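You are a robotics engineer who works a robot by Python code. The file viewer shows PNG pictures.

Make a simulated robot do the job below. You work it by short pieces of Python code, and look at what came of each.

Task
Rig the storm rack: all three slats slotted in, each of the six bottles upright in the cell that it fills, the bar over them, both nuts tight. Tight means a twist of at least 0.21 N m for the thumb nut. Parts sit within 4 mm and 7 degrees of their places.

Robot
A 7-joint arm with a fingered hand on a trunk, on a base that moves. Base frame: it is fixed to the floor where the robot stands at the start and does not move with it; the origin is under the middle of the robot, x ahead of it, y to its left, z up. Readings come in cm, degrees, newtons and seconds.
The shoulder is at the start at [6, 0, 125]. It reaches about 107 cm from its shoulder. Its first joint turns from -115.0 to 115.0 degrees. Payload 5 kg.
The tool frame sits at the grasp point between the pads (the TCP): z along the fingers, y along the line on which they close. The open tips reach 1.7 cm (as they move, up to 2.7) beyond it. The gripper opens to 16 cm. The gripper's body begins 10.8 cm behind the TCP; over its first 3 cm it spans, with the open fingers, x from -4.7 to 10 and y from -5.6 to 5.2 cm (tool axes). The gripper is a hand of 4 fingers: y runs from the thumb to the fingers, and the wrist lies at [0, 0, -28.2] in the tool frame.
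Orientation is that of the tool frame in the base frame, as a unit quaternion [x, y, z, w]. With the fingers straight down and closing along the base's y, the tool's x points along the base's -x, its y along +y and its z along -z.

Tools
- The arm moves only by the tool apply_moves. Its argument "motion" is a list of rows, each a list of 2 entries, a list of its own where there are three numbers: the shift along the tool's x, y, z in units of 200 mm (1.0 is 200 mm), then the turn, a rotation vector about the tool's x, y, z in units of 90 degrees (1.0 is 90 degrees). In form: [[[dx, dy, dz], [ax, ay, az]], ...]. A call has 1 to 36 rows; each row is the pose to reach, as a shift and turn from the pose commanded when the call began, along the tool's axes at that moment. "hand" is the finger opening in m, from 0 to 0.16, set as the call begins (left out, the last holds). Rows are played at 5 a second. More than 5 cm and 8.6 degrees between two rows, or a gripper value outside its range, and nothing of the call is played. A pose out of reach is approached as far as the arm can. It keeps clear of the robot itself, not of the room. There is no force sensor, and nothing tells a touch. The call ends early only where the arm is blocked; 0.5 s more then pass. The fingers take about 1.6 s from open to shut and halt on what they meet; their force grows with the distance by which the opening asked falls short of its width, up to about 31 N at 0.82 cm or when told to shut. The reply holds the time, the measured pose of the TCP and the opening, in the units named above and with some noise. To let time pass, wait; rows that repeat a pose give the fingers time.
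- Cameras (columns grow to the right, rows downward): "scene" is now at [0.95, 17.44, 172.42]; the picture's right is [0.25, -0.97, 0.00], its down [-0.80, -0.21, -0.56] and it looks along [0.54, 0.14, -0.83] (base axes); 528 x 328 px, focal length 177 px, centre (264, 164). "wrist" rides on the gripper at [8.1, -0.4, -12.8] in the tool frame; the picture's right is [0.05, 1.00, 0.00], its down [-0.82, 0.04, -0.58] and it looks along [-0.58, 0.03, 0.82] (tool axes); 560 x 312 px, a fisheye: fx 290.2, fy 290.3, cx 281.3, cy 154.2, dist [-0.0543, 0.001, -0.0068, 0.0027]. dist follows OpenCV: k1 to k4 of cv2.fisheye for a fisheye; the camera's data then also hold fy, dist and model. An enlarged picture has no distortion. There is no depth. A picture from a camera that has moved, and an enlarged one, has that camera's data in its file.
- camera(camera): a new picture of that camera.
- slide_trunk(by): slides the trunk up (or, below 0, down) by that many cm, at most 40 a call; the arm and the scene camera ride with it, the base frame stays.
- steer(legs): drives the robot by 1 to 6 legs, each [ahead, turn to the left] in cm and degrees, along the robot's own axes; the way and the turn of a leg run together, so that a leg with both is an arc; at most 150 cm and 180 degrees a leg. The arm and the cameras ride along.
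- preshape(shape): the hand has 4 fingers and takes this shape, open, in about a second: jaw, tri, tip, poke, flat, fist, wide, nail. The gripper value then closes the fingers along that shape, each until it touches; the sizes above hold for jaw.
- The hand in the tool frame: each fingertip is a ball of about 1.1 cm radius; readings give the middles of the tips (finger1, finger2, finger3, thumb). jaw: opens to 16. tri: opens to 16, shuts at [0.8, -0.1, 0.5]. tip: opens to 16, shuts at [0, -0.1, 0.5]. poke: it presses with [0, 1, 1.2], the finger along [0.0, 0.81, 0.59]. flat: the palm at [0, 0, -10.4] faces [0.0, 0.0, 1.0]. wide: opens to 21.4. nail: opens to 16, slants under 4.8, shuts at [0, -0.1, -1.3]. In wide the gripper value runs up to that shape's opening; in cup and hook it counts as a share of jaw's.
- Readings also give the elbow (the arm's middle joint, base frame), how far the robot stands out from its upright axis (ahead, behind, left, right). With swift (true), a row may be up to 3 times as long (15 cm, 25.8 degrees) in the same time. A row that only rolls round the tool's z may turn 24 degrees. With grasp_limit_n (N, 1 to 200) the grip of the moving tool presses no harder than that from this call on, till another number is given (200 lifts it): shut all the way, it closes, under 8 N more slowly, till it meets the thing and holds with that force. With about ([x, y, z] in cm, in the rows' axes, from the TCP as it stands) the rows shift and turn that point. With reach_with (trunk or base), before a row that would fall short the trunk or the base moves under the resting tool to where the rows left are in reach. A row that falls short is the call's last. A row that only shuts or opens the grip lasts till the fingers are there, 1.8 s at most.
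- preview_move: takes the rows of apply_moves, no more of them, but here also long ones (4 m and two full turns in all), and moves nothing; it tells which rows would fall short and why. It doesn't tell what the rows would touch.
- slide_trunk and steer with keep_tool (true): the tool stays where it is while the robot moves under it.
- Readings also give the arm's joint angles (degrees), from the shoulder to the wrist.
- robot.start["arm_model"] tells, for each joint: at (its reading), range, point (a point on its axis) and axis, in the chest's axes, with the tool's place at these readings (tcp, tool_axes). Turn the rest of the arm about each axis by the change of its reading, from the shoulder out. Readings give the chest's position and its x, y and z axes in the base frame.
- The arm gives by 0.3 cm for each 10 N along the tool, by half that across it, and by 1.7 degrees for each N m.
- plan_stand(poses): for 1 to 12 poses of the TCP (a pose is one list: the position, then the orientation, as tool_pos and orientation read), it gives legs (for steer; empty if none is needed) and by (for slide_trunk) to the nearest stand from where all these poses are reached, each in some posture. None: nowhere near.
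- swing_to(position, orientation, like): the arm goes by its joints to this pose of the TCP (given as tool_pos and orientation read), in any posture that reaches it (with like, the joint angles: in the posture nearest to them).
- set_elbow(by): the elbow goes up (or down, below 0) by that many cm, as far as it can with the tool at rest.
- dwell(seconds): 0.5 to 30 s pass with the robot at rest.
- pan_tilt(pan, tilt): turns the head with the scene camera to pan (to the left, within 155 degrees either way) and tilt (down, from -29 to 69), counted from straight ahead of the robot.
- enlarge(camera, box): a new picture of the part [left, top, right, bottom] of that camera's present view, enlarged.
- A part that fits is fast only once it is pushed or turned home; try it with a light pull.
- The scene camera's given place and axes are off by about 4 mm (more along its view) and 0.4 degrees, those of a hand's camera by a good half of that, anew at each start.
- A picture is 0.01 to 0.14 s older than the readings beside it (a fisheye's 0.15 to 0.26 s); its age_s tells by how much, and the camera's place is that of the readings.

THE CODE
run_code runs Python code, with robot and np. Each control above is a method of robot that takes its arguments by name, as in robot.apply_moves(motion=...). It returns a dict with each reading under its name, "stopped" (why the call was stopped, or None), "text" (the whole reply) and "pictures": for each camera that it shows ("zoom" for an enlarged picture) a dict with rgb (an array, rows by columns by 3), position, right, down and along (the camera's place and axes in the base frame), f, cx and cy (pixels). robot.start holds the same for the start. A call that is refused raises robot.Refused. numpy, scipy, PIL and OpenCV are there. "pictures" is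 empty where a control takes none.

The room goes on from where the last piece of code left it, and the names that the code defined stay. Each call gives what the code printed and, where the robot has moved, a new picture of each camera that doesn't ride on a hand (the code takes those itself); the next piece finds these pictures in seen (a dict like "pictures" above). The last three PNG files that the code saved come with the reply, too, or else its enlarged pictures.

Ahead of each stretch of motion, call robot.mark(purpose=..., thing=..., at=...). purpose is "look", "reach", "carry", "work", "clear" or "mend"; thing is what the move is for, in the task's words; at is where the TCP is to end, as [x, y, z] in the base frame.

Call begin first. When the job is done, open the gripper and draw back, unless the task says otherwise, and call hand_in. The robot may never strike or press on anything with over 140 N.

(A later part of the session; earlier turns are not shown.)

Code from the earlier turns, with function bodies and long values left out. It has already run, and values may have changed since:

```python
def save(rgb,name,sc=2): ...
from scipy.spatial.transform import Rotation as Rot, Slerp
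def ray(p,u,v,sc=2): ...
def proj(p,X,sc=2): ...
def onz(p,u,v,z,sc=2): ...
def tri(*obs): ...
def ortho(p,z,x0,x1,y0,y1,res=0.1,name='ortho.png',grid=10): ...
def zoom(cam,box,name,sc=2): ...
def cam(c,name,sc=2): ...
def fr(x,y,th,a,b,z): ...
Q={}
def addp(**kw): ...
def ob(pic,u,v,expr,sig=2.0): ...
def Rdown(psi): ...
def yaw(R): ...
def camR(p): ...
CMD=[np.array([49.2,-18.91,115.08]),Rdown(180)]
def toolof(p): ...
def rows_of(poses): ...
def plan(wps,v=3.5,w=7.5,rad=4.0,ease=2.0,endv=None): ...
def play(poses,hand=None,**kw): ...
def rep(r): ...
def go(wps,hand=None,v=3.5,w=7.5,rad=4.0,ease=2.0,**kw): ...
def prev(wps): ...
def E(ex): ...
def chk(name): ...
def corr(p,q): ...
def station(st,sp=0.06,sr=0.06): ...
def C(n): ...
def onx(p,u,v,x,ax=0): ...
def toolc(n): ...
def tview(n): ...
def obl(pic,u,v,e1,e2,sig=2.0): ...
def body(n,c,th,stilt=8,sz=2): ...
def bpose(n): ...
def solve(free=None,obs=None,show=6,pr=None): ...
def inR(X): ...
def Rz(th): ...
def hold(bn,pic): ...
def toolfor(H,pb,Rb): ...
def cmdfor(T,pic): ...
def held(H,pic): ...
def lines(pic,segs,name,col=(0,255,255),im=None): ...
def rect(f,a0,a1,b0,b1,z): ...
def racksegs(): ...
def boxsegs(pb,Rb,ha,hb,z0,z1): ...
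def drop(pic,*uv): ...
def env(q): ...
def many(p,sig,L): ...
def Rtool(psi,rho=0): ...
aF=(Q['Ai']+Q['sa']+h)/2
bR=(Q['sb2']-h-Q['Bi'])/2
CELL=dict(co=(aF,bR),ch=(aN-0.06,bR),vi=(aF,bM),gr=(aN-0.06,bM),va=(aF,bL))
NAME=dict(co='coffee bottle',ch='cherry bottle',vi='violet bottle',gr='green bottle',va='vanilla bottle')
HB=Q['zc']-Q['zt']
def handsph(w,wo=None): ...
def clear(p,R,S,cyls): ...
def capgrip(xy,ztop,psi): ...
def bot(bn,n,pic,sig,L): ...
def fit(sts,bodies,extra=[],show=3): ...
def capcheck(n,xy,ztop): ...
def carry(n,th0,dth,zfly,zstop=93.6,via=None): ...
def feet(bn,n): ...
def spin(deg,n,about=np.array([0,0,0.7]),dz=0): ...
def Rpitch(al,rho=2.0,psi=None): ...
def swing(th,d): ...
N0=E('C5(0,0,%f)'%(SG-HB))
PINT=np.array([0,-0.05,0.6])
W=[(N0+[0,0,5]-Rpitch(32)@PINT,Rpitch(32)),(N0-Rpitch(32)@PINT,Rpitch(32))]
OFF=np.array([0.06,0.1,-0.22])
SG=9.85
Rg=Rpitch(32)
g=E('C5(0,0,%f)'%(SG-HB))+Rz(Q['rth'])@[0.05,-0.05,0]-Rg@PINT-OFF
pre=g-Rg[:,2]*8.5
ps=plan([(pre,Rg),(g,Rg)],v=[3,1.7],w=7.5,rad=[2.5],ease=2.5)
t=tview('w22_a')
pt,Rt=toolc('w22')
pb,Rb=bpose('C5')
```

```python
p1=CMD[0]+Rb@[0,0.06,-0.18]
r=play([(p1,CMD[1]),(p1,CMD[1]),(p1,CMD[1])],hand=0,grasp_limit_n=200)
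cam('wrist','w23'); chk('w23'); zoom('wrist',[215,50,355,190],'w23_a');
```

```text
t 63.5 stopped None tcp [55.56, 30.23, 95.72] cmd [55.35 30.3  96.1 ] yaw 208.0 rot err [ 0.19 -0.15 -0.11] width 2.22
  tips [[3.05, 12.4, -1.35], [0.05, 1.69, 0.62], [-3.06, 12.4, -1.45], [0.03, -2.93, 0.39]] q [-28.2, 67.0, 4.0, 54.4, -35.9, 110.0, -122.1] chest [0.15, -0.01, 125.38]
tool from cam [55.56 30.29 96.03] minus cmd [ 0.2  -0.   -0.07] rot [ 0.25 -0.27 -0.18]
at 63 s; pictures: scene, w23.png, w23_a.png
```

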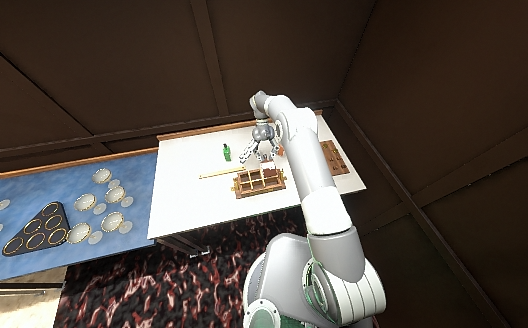

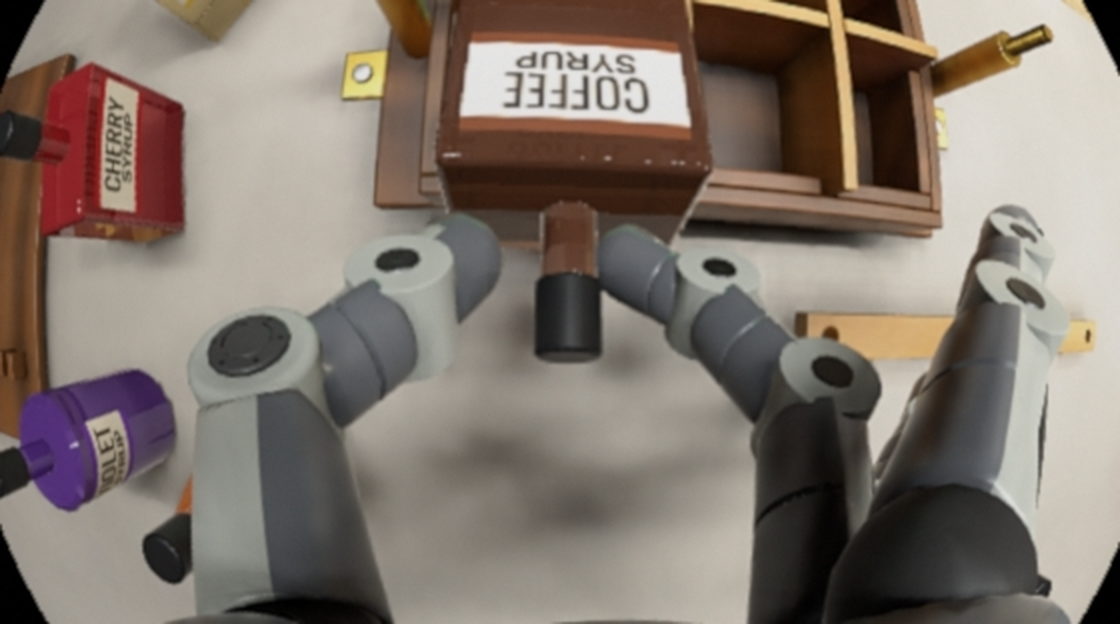

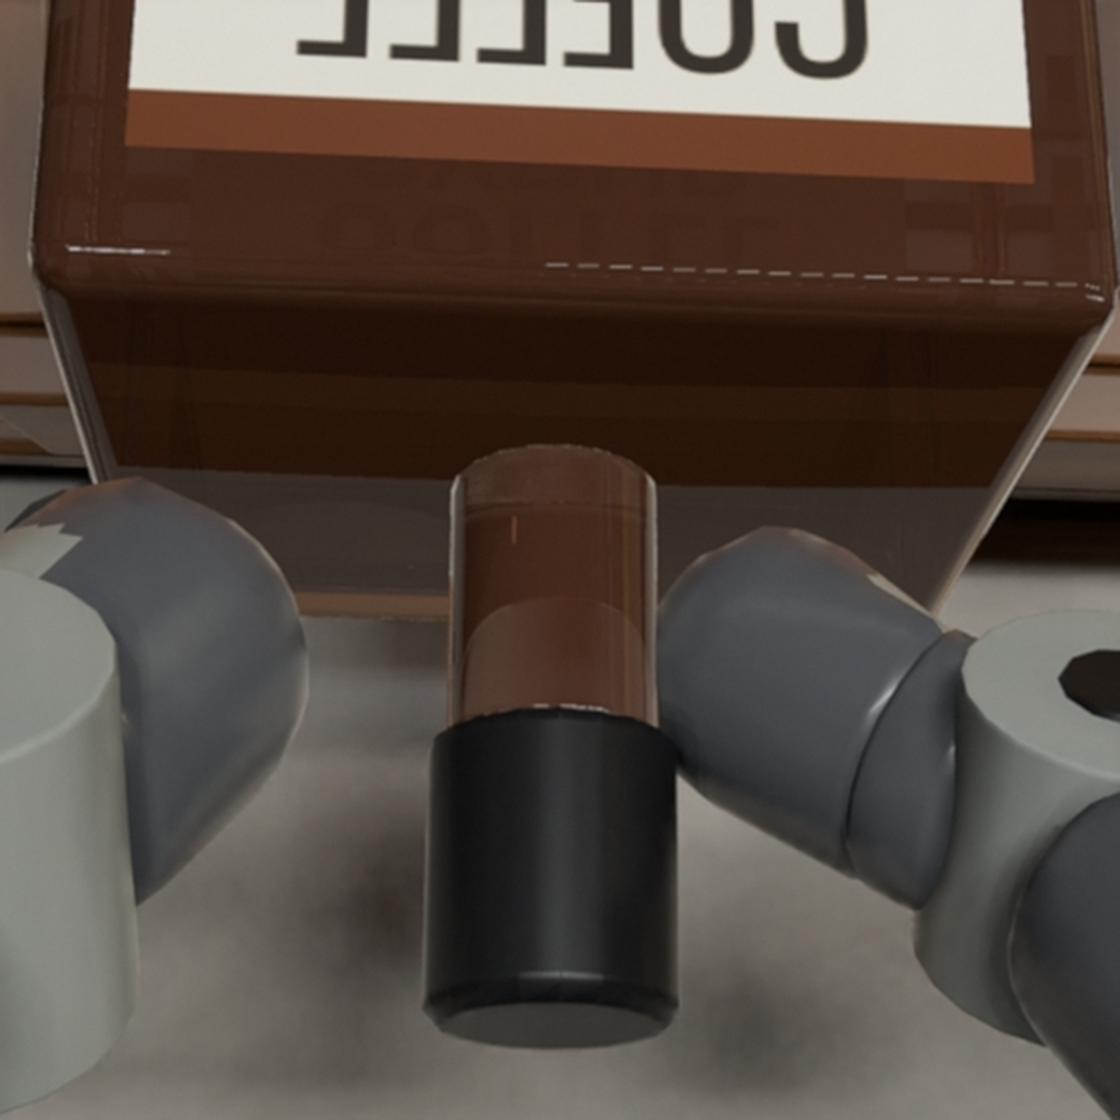

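```python
p1=CMD[0]+Rb@[0,0,0.28]
r=play([(p1,CMD[1]),(p1,CMD[1]),(p1,CMD[1]),(p1,CMD[1])],hand=0)
cam('wrist','w24'); chk('w24'); zoom('wrist',[215,50,355,190],'w24_a');
```

```text
t 64.8 stopped None tcp [55.66, 30.19, 96.02] cmd [55.58 30.42 96.2 ] yaw 207.9 rot err [ 0.13 -0.03 -0.01] width 1.59
  tips [[3.03, 10.29, 0.09], [0.09, 1.06, 0.56], [-3.06, 10.44, 0.06], [-0.02, -2.34, 0.27]] q [-28.1, 67.3, 4.0, 53.6, -36.1, 110.7, -122.5] chest [0.11, -0.0, 125.39]
tool from cam [55.65 30.41 96.07] minus cmd [ 0.07 -0.01 -0.13] rot [-0.01 -0.15 -0.18]
at 65 s; pictures: scene, w24.png, w24_a.png
```

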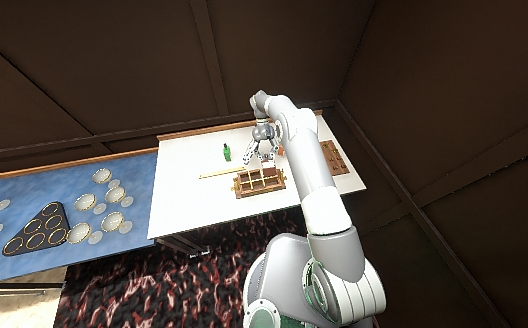

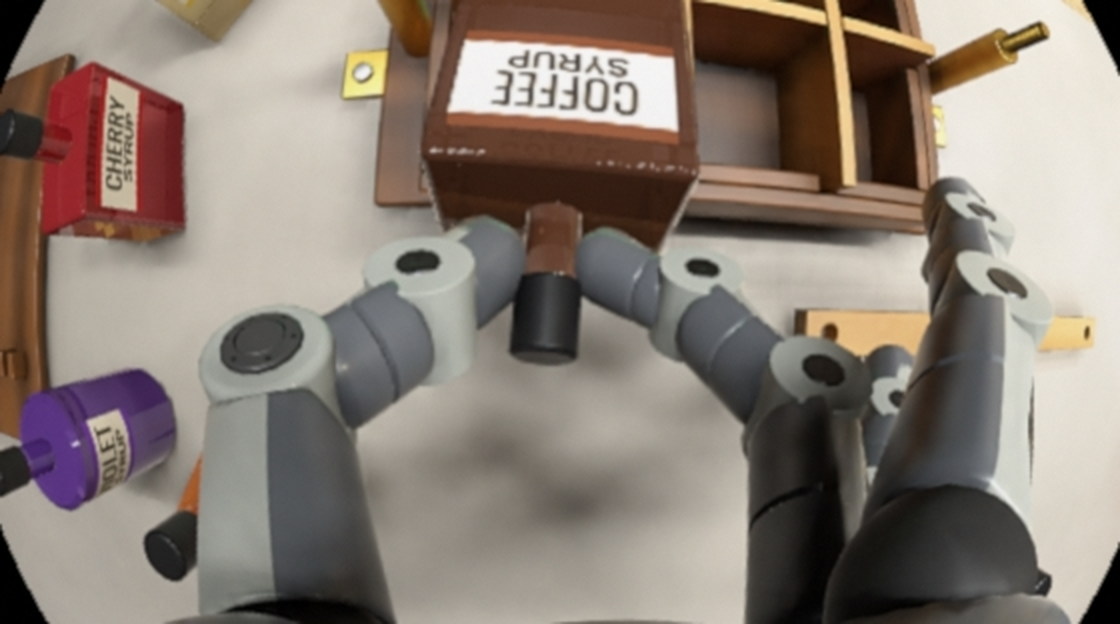

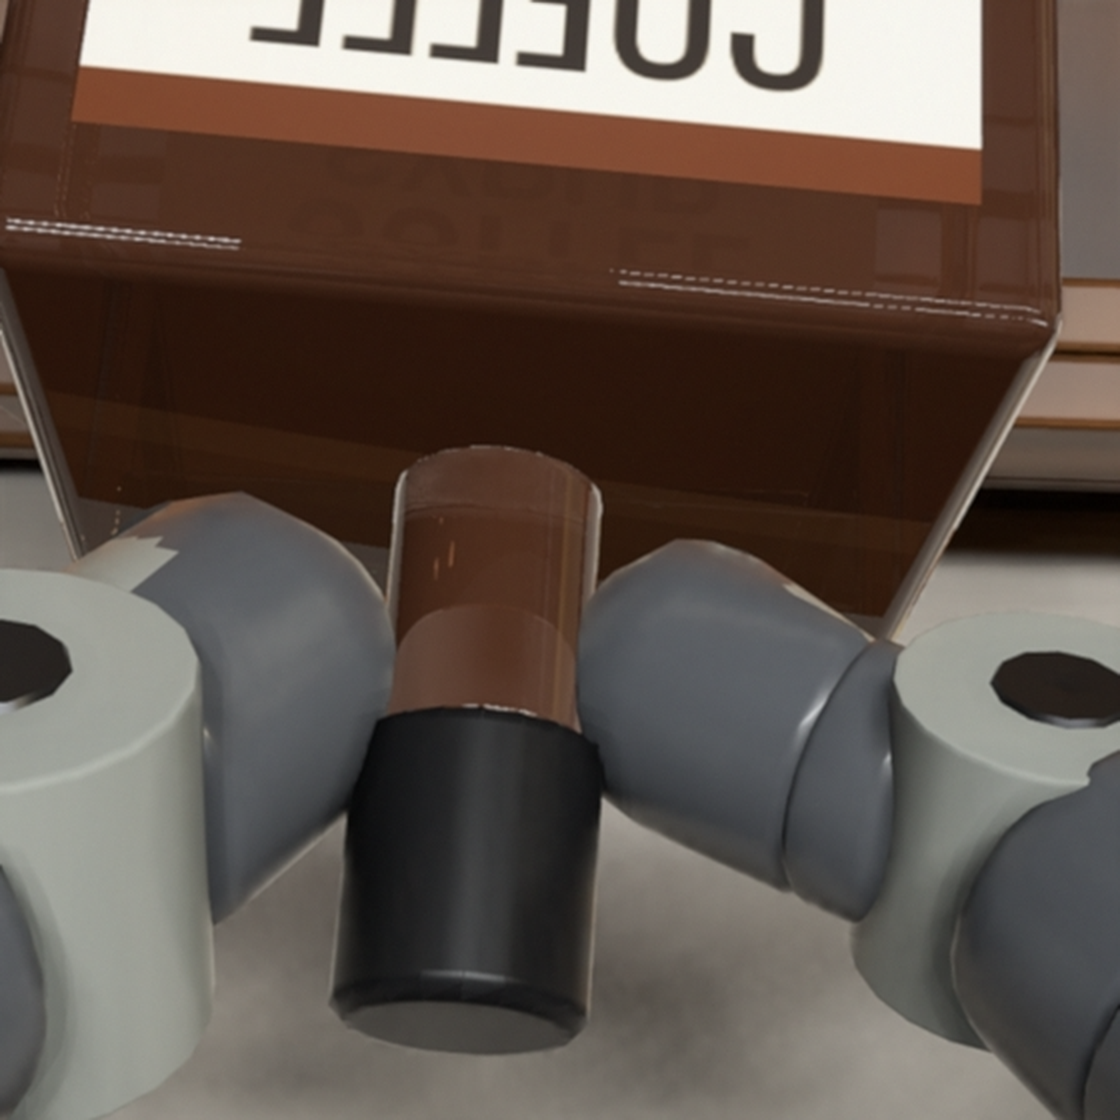

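```python
PINT=np.array([0.0,-0.55,0.45]); SG=9.85; OFF=np.array([0.1,0.05,-0.25])
def sw(th,d): R=Rpitch(32-(69-th)); return (swing(th,d)-R@PINT-OFF,R)
print(inR(CMD[0]),inR(sw(69,4.75)[0]))
ps=plan([sw(66,4.2),sw(55,2.6),sw(40,1.5)],v=0.9,w=4.5,rad=[0.5,1.0],ease=2.5); print(len(ps))
r=play(ps)
cam('wrist','w25'); chk('w25'); zoom('wrist',[185,0,385,200],'w25_a'); zoom('scene',[235,125,305,195],'s25_b')
```

```text
[ 9.08 -5.72 96.2 ] [ 8.96 -5.18 95.99]
9
t 67.1 stopped None tcp [54.68, 30.35, 99.72] cmd [54.62 30.53 99.87] yaw 208.0 rot err [ 0.09 -0.05 -0.11] width 1.29
  tips [[3.03, 9.55, 0.45], [-0.11, 0.91, 0.5], [-3.03, 9.61, 0.36], [0.05, -2.16, 0.37]] q [-26.3, 40.1, 6.3, 94.4, -17.6, 56.6, -99.9] chest [0.13, -0.05, 125.4]
tool from cam [54.6  30.58 99.85] minus cmd [-0.02  0.05 -0.03] rot [-0.06 -0.08 -0.15]
at 67 s; pictures: scene, w25.png, w25_a.png, s25_b.png
```

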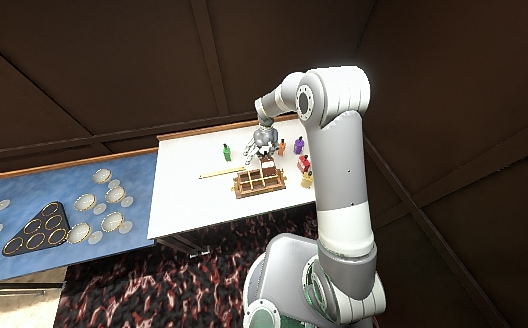

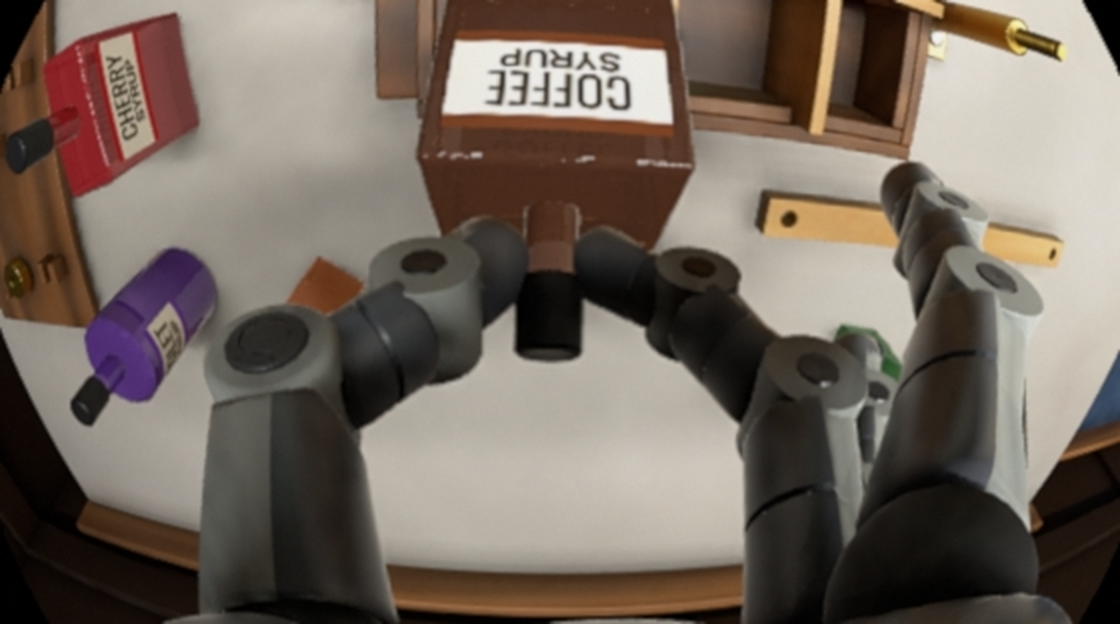

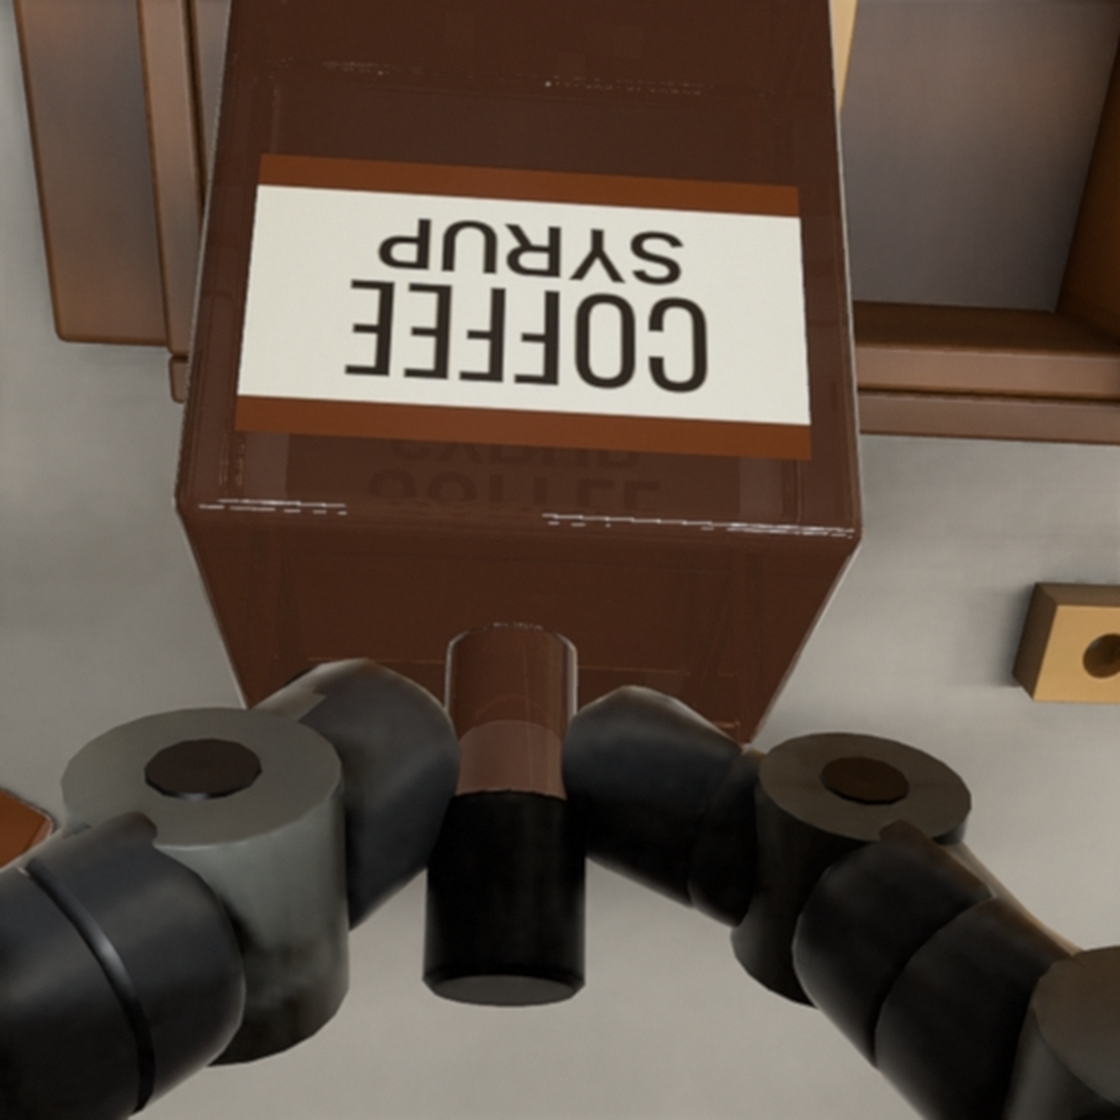

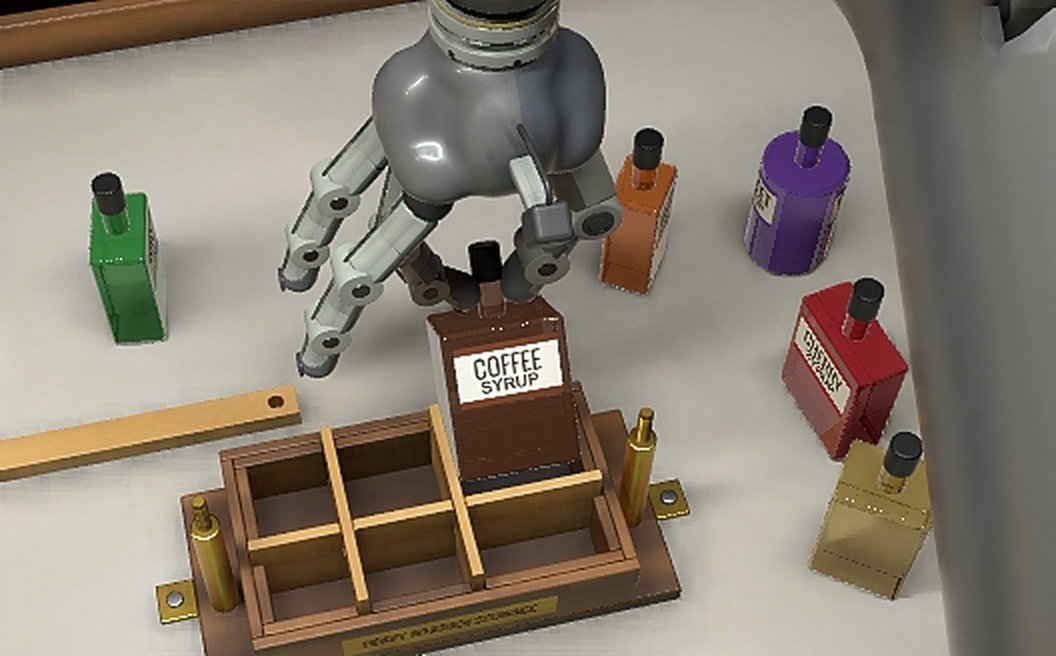

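```python
R=Rpitch(-37); up=(E('R(%f,%f,%f)'%(aF+0.08,bR,Q['zw']-1.7+SG))-R@PINT-OFF,R)
def mid(th,d,da): s=sw(th,d); return (s[0]+Rz(Q['rth'])@[da,0,0],s[1])
ps=plan([mid(30,1.4,-0.03),mid(20,1.4,-0.08),mid(10,1.5,-0.14),up],v=0.9,w=4.5,rad=[0.7]*3,ease=2.5); print(len(ps))
r=play(ps)
cam('wrist','w26'); chk('w26'); zoom('wrist',[185,0,385,200],'w26_a'); zoom('scene',[235,140,305,200],'s26_b')
```

```text
12
t 69.8 stopped None tcp [48.84, 27.48, 99.5] cmd [48.88 27.5  99.86] yaw 208.1 rot err [ 0.05  0.26 -0.18] width 1.29
  tips [[3.01, 9.49, 0.5], [-0.11, 0.91, 0.5], [-3.01, 9.49, 0.49], [0.05, -2.16, 0.37]] q [-41.2, 24.8, -8.4, 139.8, 2.6, -24.6, -73.8] chest [0.14, 0.01, 125.4]
tool from cam [49.14 27.67 99.63] minus cmd [ 0.25  0.17 -0.23] rot [-0.02  0.12 -0.19]
at 70 s; pictures: scene, w26.png, w26_a.png, s26_b.png
```

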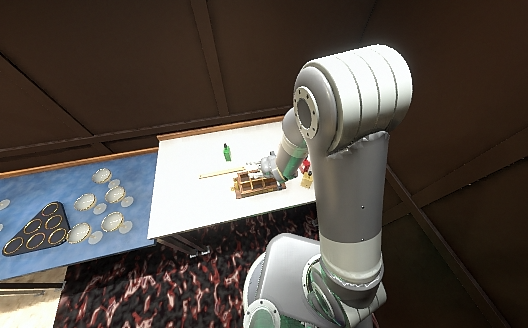

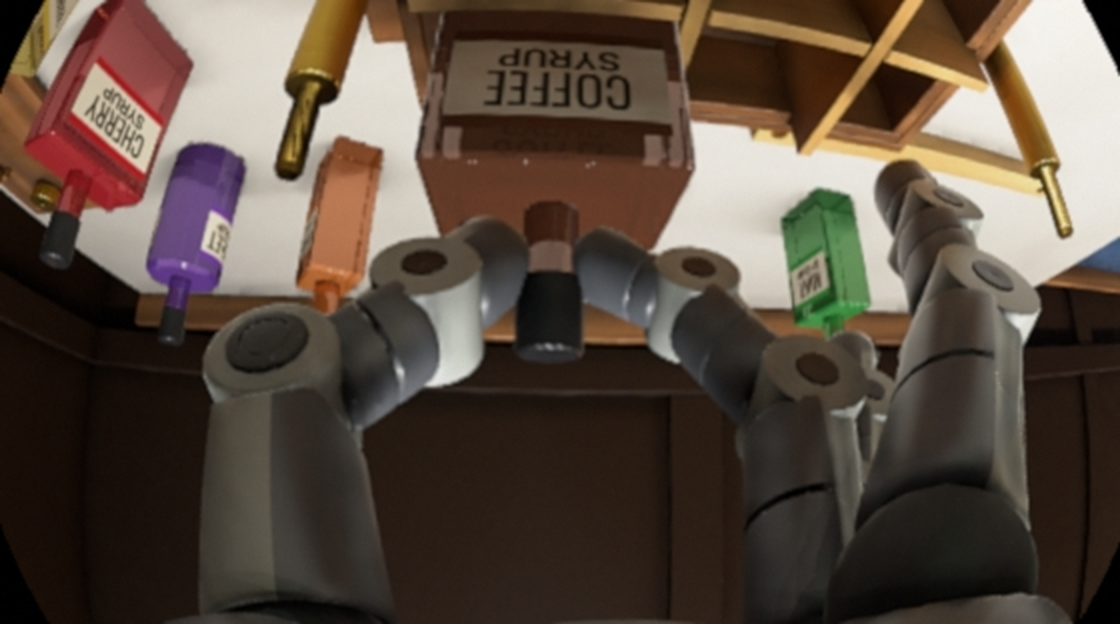

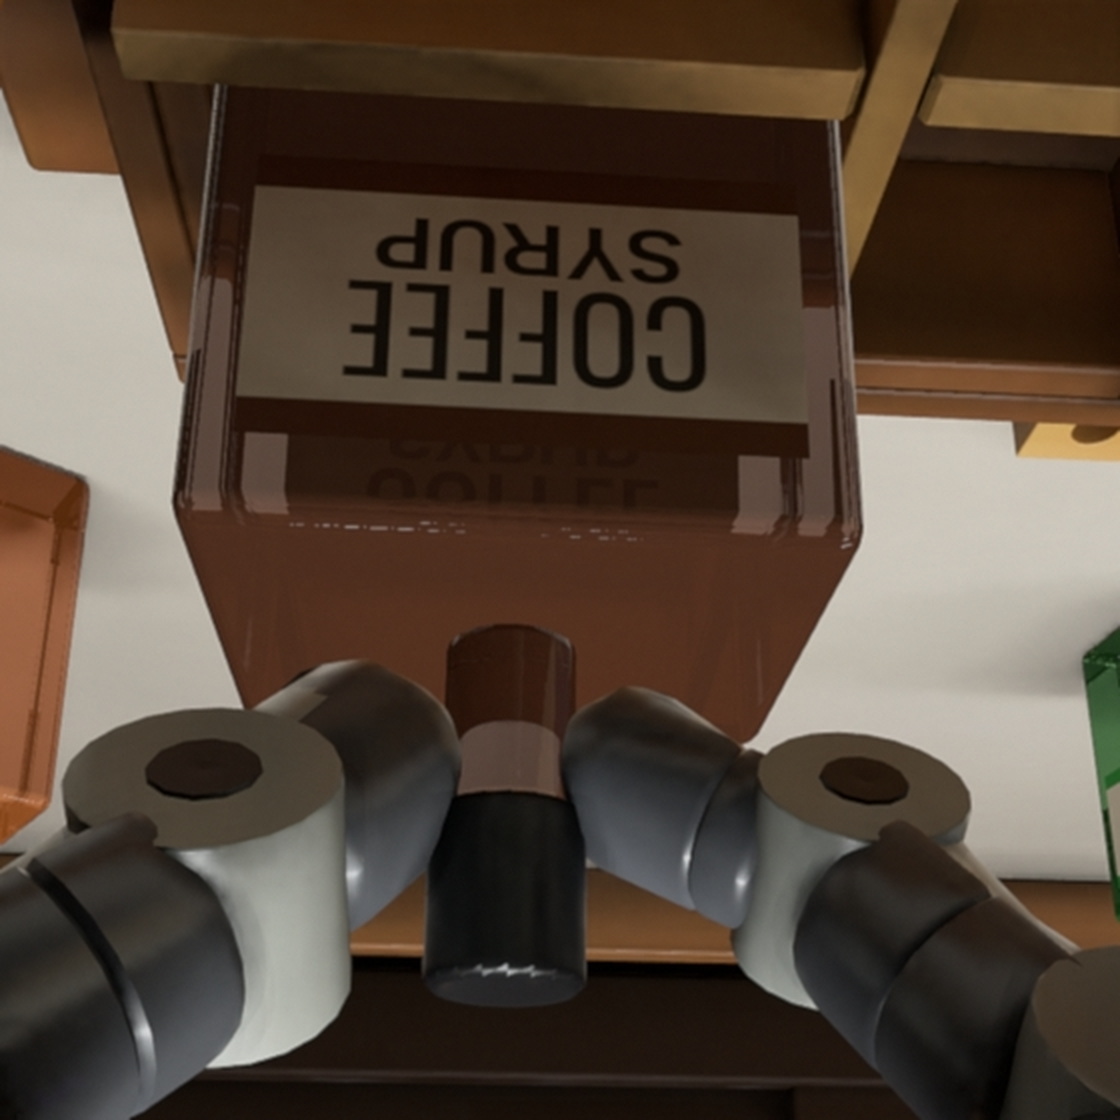

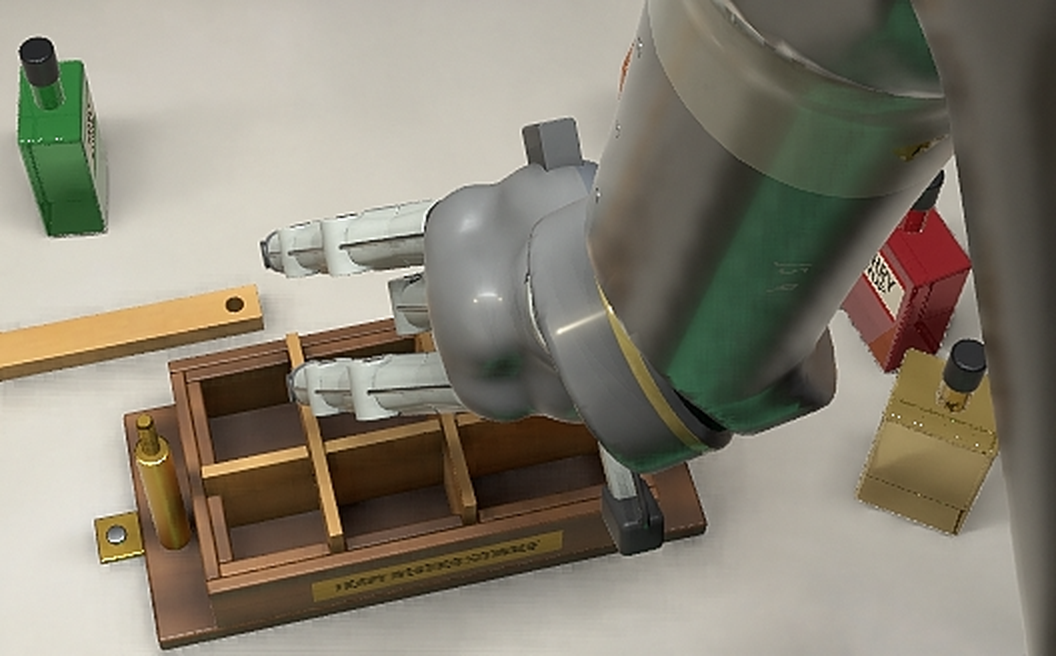

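```python
def tipsph(yf,yt,idle=(12.4,-1.45)):
    S=[]
    t=np.array([0,yf,0.58]); d=t+[0,1.95,-1.85]; pp=np.array([0,5.3+0.7*(yf-1.1),-4.7])
    S+=[(t+(d-t)*f,1.12+0.12*f) for f in(0,.33,.66,1)]+[(d+(pp-d)*f,1.25) for f in(.33,.66,1)]
    t=np.array([0,yt,0.37]); d=t+[0,-1.15,-2.0]; pp=np.array([0,-5.4+0.57*(yt+1.3),-5.0])
    S+=[(t+(d-t)*f,1.3+0.15*f) for f in(0,.5,1)]+[(d+(pp-d)*f,1.5) for f in(.33,.66,1)]
    for x in(3,-3):
        t=np.array([x,*idle]); m=np.array([x,4.3,-10]); S+=[(t+(m-t)*f,1.3) for f in np.linspace(0,1,8)]
    return S
posts={'pl':(*E('R(ap,Bp,0)')[:2],0.42,Q['zp']),'pr':(*E('R(ap,-Bp,0)')[:2],0.42,Q['zp']),'sl':(*E('R(ap,Bp,0)')[:2],0.87,Q['zs']),'sr':(*E('R(ap,-Bp,0)')[:2],0.87,Q['zs'])}
dz=Q['zw']-1.7-Q['zb']; pd=CMD[0]-[0,0,dz-0.03]
print(dz,clear(pd+OFF,CMD[1],tipsph(0.9,-2.2),posts),clear(pd+OFF,CMD[1],tipsph(2.3,-2.55),posts))
if clear(pd+OFF,CMD[1],tipsph(2.3,-2.55),posts)[0]>0.25:
    r=go([(pd,CMD[1])],v=0.6,ease=2)
    cam('wrist','w27'); chk('w27')
```

```text
2.2453905677312633 (0.81, 'pr') (0.69, 'pr')
t 71.2 stopped None tcp [48.84, 27.53, 97.62] cmd [48.88 27.5  97.65] yaw 208.2 rot err [ 0.04  0.16 -0.3 ] width 1.33
  tips [[3.01, 9.49, 0.5], [-0.11, 0.91, 0.5], [-3.01, 9.49, 0.49], [0.04, -2.09, 0.29]] q [-41.5, 28.3, -8.3, 139.4, 4.1, -28.2, -73.0] chest [0.1, -0.02, 125.41]
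tool from cam [49.05 27.58 97.72] minus cmd [0.16 0.08 0.07] rot [ 0.22  0.09 -0.33]
at 71 s; pictures: scene, w27.png
```

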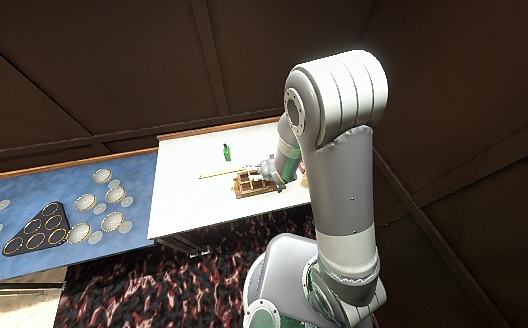

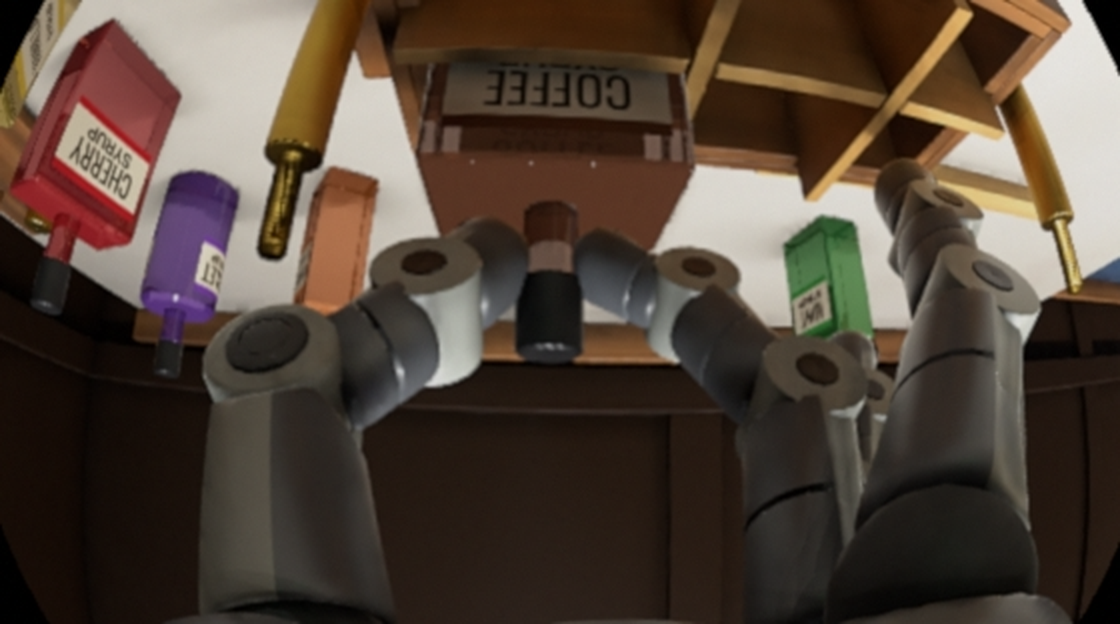

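```python
import itertools
GD=2.35; RHO=3.0; PIN=np.array([0,-0.08,0.48])
def sph_arr(S): return np.array([c for c,_ in S]),np.array([r for _,r in S])
STATES=[sph_arr(tipsph(1.55,-1.6,(9.5,0.5))),sph_arr(tipsph(1.7,-1.8,(11,-0.4))),sph_arr(tipsph(2.3,-2.55))]
def clr(p,R,cy,states=STATES):
    m=99
    for Cc,rr in states:
        X=p+Cc@R.T
        dr=np.maximum(np.hypot(X[:,0]-cy[0],X[:,1]-cy[1])-cy[2],0); dz=np.maximum(X[:,2]-cy[3],0); m=min(m,(np.hypot(dr,dz)-rr).min())
    return m
psis=np.arange(20,291,5)
cellxy={n:E('R(%f,%f,0)'%CELL[n])[:2] for n in CELL}; ZT=Q['zb']+HB
CP={};CT={}
rest=['ch','vi','gr','or','va']
for n in rest:
    for i,ps_ in enumerate(psis):
        p,R=capgrip(cellxy[n],ZT,ps_)
        CP[n,i]={m:clr(p,R,(*cellxy[m],0.9,ZT)) for m in CELL if m!=n}; CP[n,i]['post']=min(clr(p,R,c) for c in posts.values())
        CP[n,i].update({'t'+m:clr(p,R,(Q[m+'x'],Q[m+'y'],0.9,Q['zc'])) for m in rest if m!=n})
def pickclr(n,psi,left):
    p,R=capgrip([Q[n+'x'],Q[n+'y']],Q['zc'],psi)
    return min([5]+[clr(p,R,(Q[m+'x'],Q[m+'y'],0.9,Q['zc'])) for m in left]+[clr(p,R,c) for c in posts.values()]+[clr(p,R,(*cellxy[m],0.9,ZT)) for m in CELL if m not in left and m!=n])
DTH={'ch':[117.85-Q['chth'],-62.15-Q['chth']],'gr':[117.85-Q['grth'],-62.15-Q['grth']],'or':[-62.15-Q['orth'],117.85-Q['orth']],'va':[-62.15-Q['vath'],117.85-Q['vath']],'vi':[-40,-20,0,20,40]}
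import functools
@functools.lru_cache(None)
def opts(n,left):
    out=[]; az=np.degrees(np.arctan2(Q[n+'y'],Q[n+'x']-6))
    for i,ps_ in enumerate(psis):
        c=CP[n,i]; m=min([c['post'],c['co']]+[c[k] for k in rest if k not in left and k!=n]+[c['t'+k] for k in left])
        if m<0.3: continue
        for d in DTH[n]:
            pk=ps_-d
            if -60+az<pk<243+az and ps_<278:
                k=pickclr(n,pk,left)
                if k>1.0: out.append((ps_,pk,m,k))
    return out
res=[]
for order in itertools.permutations(rest):
    for thr in(0.5,0.7,0.9,1.1):
        st={208:(0,[])}
        for j,n in enumerate(order):
            o=[x for x in opts(n,tuple(sorted(order[j+1:]))) if x[2]>=thr]; ns={}
            for pl,pk,m,k in o:
                if not st: break
                c,path=min(((cc+abs(pp-pk)+abs(pl-pk),pa) for pp,(cc,pa) in st.items()),key=lambda z:z[0])
                if pl not in ns or c<ns[pl][0]: ns[pl]=(c,path+[(n,round(pk),int(pl),round(float(m),1),round(float(k),1))])
            st=ns
        if st: b=min(st.values(),key=lambda z:z[0]); res.append((thr,round(b[0]),b[1]))
for thr in(0.5,0.7,0.9,1.1):
    for x in sorted([x for x in res if x[0]==thr],key=lambda z:z[1])[:4]: print(x)
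```

```text
(0.5, 289, [('or', 210, 155, 1.1, 2.9), ('ch', 155, 235, 0.7, 4.0), ('gr', 233, 150, 2.7, 5.0), ('vi', 150, 150, 0.5, 5.0), ('va', 138, 85, 0.6, 4.9)])
(0.5, 289, [('or', 210, 155, 1.1, 2.9), ('ch', 155, 235, 0.7, 4.0), ('gr', 223, 140, 3.2, 5.0), ('va', 138, 85, 0.6, 4.9), ('vi', 85, 85, 0.6, 5.0)])
(0.5, 289, [('or', 210, 155, 1.1, 2.9), ('vi', 155, 155, 3.3, 5.0), ('ch', 155, 235, 0.7, 5.0), ('gr', 233, 150, 0.7, 5.0), ('va', 138, 85, 0.6, 4.9)])
(0.5, 293, [('or', 205, 150, 1.4, 2.8), ('gr', 148, 65, 0.8, 5.0), ('ch', 70, 150, 0.7, 3.4), ('vi', 150, 150, 0.5, 5.0), ('va', 138, 85, 0.6, 4.9)])
(0.7, 298, [('or', 205, 150, 1.4, 2.8), ('gr', 148, 65, 0.8, 5.0), ('ch', 70, 150, 0.7, 3.4), ('va', 133, 80, 0.8, 5.0), ('vi', 80, 80, 0.9, 5.0)])
(0.7, 303, [('or', 210, 155, 1.1, 2.9), ('ch', 160, 240, 1.1, 4.7), ('gr', 238, 155, 2.4, 5.0), ('vi', 155, 155, 0.9, 5.0), ('va', 133, 80, 0.8, 5.0)])
(0.7, 303, [('or', 210, 155, 1.1, 2.9), ('ch', 160, 240, 1.1, 4.7), ('gr', 218, 135, 3.4, 5.0), ('va', 133, 80, 0.8, 5.0), ('vi', 80, 80, 0.9, 5.0)])
(0.7, 303, [('or', 210, 155, 1.1, 2.9), ('vi', 155, 155, 3.3, 5.0), ('ch', 160, 240, 1.1, 5.0), ('gr', 233, 150, 0.7, 5.0), ('va', 133, 80, 0.8, 5.0)])
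(0.9, 308, [('or', 200, 145, 1.7, 2.9), ('gr', 143, 240, 1.0, 5.0), ('va', 228, 175, 0.9, 4.1), ('vi', 175, 175, 1.0, 5.0), ('ch', 175, 255, 1.3, 5.0)])
(0.9, 309, [('or', 210, 155, 1.1, 2.9), ('ch', 160, 240, 1.1, 4.7), ('va', 238, 185, 2.6, 5.0), ('gr', 188, 105, 1.0, 5.0), ('vi', 100, 80, 0.9, 5.0)])
(0.9, 313, [('va', 188, 135, 3.6, 1.0), ('vi', 135, 135, 3.4, 5.0), ('ch', 135, 215, 1.1, 1.3), ('or', 210, 155, 1.1, 5.0), ('gr', 153, 250, 1.6, 5.0)])
(0.9, 313, [('va', 188, 135, 3.6, 1.0), ('or', 135, 80, 1.1, 5.0), ('ch', 75, 155, 1.1, 2.5), ('vi', 155, 155, 2.0, 5.0), ('gr', 153, 250, 1.6, 5.0)])
(1.1, 313, [('or', 205, 150, 1.4, 2.8), ('gr', 148, 245, 1.3, 5.0), ('va', 243, 190, 1.8, 5.0), ('vi', 190, 170, 1.4, 5.0), ('ch', 170, 250, 1.2, 5.0)])
(1.1, 327, [('or', 205, 150, 1.4, 2.8), ('ch', 160, 240, 1.1, 4.7), ('va', 233, 180, 2.4, 4.9), ('vi', 180, 160, 1.8, 5.0), ('gr', 158, 255, 1.3, 5.0)])
(1.1, 327, [('or', 205, 150, 1.4, 2.8), ('vi', 150, 150, 3.6, 5.0), ('ch', 160, 240, 1.1, 5.0), ('va', 213, 160, 1.2, 1.5), ('gr', 158, 255, 1.3, 5.0)])
(1.1, 341, [('or', 205, 150, 1.4, 2.8), ('ch', 160, 240, 1.1, 4.7), ('va', 243, 190, 2.8, 5.0), ('gr', 193, 110, 1.7, 5.0), ('vi', 160, 160, 1.2, 5.0)])
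at 71 s; pictures: none, as the robot has not moved
```

```python
NAME['gr']='mint bottle'
OFF=np.array([0.06,0.08,-0.2])
robot.mark(purpose='clear',thing='coffee bottle',at=(CMD[0]+[0,0,7]).round(1).tolist())
r=play([(CMD[0],CMD[1])],hand=3.0)
def pregrip(n,psi,up=5.2):
    g=capgrip([Q[n+'x'],Q[n+'y']],Q['zc'],psi); return (g[0]-OFF+[0,0,up],g[1])
g=pregrip('or',205); robot.mark(purpose='reach',thing=NAME['or'],at=(g[0]-[0,0,5.2]).round(1).tolist())
p0=CMD[0].copy(); R0=CMD[1].copy(); sh=R0[:,1]*-0.35
ps=plan([(p0+sh+[0,0,1.0],R0),(p0+sh+[0,0,8.5],Rpitch(-31)),(np.r_[g[0][:2],106],g[1]),g],v=[1,2.4,3.2,1.8],w=6,rad=[0.5,3.5,2.3],ease=2.5); print(len(ps))
prev(ps)
r=play(ps)
def look(n,bn,up):
    cam('wrist',n); station(n,0.1,0.1); zoom('wrist',[195,0,375,170],n+'_a'); station(n)
    pb=np.array([Q[bn+'x'],Q[bn+'y'],Q['zc']]); S=[(pb+0.87*np.array([np.cos(a),np.sin(a),0]),pb+0.87*np.array([np.cos(a+.3),np.sin(a+.3),0])) for a in np.arange(0,6.3,.3)]
    if bn!='vi': S+=boxsegs(pb,Rz(Q[bn+'th']),Q[bn+'A'],Q[bn+'B'],Q['zh']-Q['zc'],-HB)
    lines(n+'_a',S,n+'_a.png',(255,0,0)); print('cap expected',proj(C(n+'_a'),pb))
look('w28','or',5.2); chk('w28'); zoom('scene',[222,135,298,202],'s28_rack')
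```

```text
t 73.5 stopped None tcp [48.98, 27.34, 97.65] cmd [48.88 27.5  97.65] yaw 207.8 rot err [0.06 0.   0.04] width 3.29
  tips [[3.06, 12.11, -1.08], [0.03, 1.92, 0.35], [-3.03, 12.06, -1.09], [-0.05, -3.18, 0.4]] q [-41.3, 28.4, -8.3, 139.5, 4.1, -28.6, -72.7] chest [0.13, -0.04, 125.4]
15
every row is in reach
fingertips at the last pose, as now bent (base frame): [[60.6, 33.5, 103.5], [67.6, 25.6, 101.4], [66.0, 36.0, 103.5], [69.7, 21.0, 101.2]]
t 77.0 stopped None tcp [68.45, 23.91, 101.78] cmd [ 68.38  23.87 101.94] yaw 205.1 rot err [-0.17  0.   -0.07] width 3.11
  tips [[3.03, 12.5, -1.51], [0.02, 2.59, 0.62], [-2.92, 12.2, -1.23], [0.01, -2.76, 0.38]] q [-13.8, 49.3, 9.7, 73.8, -23.6, 67.7, -110.8] chest [0.13, 0.08, 125.4]
cap expected [520.6  749.47]
tool from cam [ 68.41  24.   102.  ] minus cmd [0.03 0.13 0.06] rot [-0.06 -0.05 -0.11]
at 77 s; pictures: scene, w28.png, w28_a.png, s28_rack.png
```

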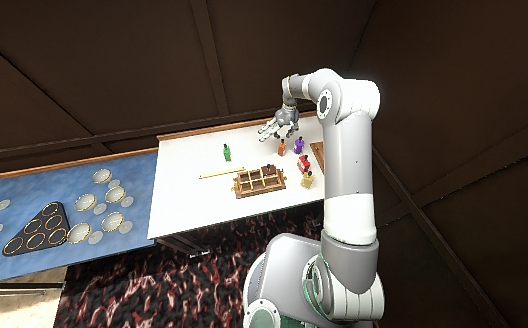

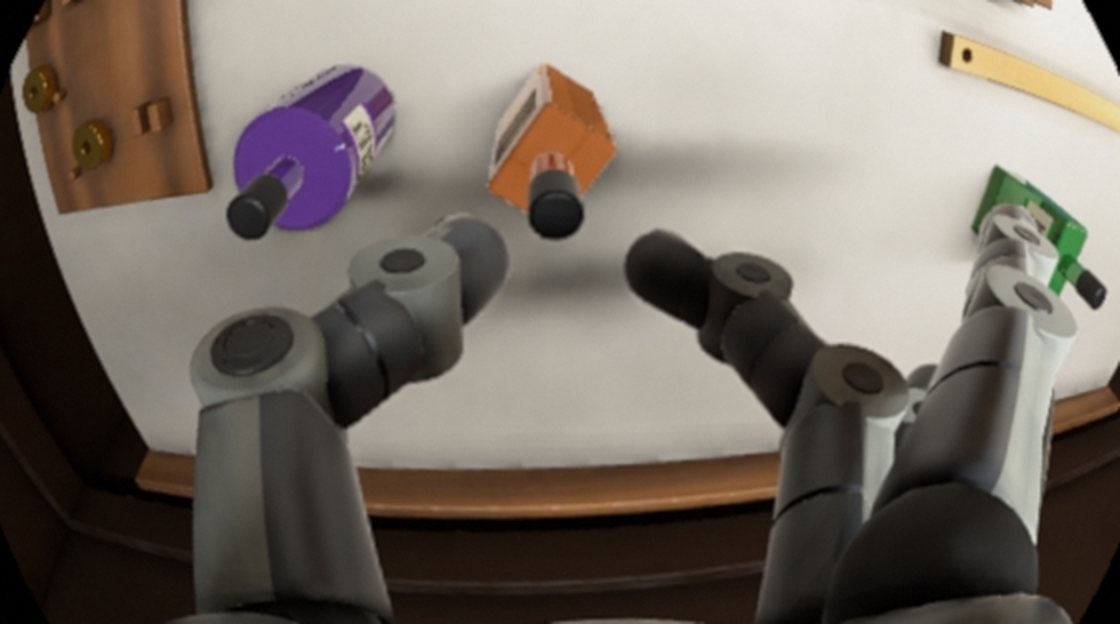

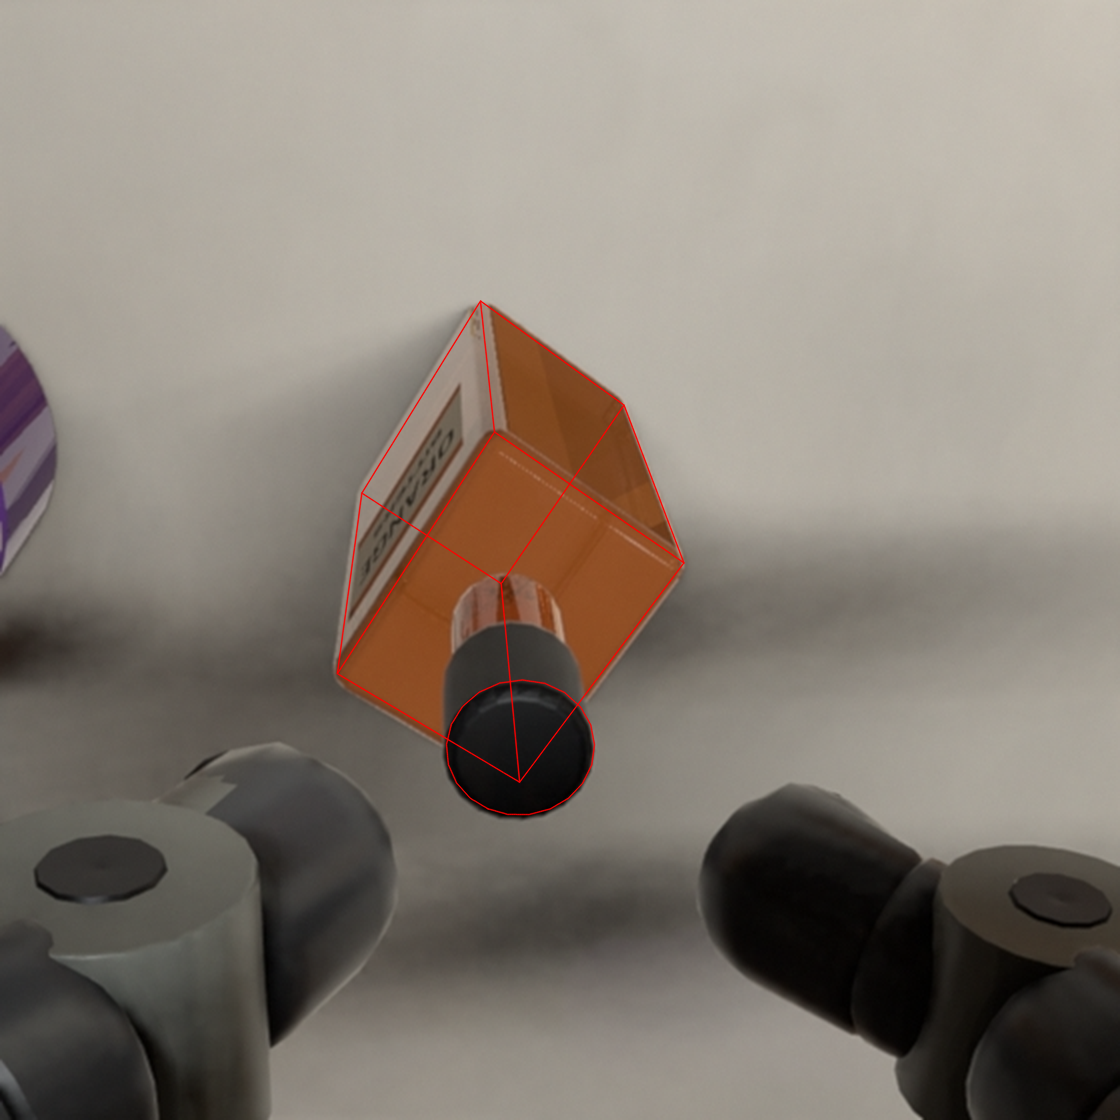

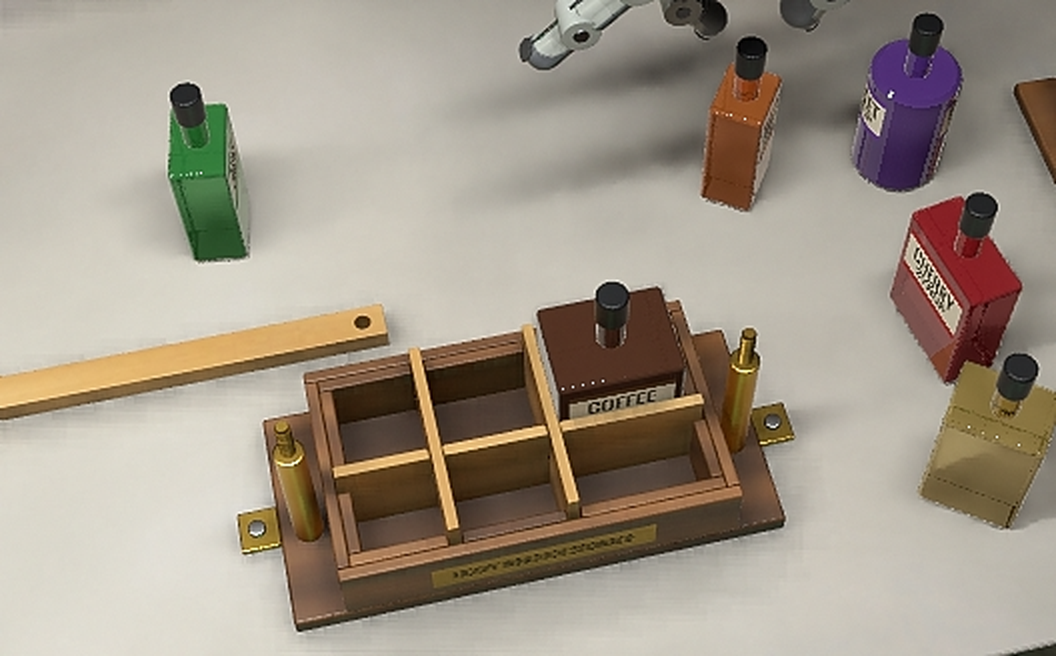

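```python
def down_grip(d=5.2,dxy=(0,0)):
    go([(CMD[0]+[dxy[0],dxy[1],-d],CMD[1])],v=1.4,ease=2)
    return play([(CMD[0],CMD[1])],hand=0,grasp_limit_n=200)
r=down_grip()
cam('wrist','w29'); zoom('wrist',[205,30,365,190],'w29_a');
```

```text
t 78.5 stopped None tcp [68.42, 23.81, 96.64] cmd [68.38 23.87 96.74] yaw 205.1 rot err [-0.17  0.   -0.07] width 3.11
  tips [[3.03, 12.5, -1.51], [0.02, 2.59, 0.62], [-2.92, 12.2, -1.23], [0.01, -2.76, 0.38]] q [-13.7, 53.4, 9.8, 74.6, -22.7, 61.9, -108.6] chest [0.13, 0.08, 125.4]
t 81.0 stopped None tcp [68.44, 23.8, 96.61] cmd [68.38 23.87 96.74] yaw 205.1 rot err [-0.17  0.   -0.07] width 1.14
  tips [[2.95, 10.29, 0.09], [0.0, 1.52, 0.46], [-2.98, 9.59, 0.38], [-0.03, -1.5, 0.34]] q [-13.7, 53.4, 9.8, 74.6, -22.7, 61.8, -108.5] chest [0.14, 0.08, 125.4]
at 81 s; pictures: scene, w29.png, w29_a.png
```

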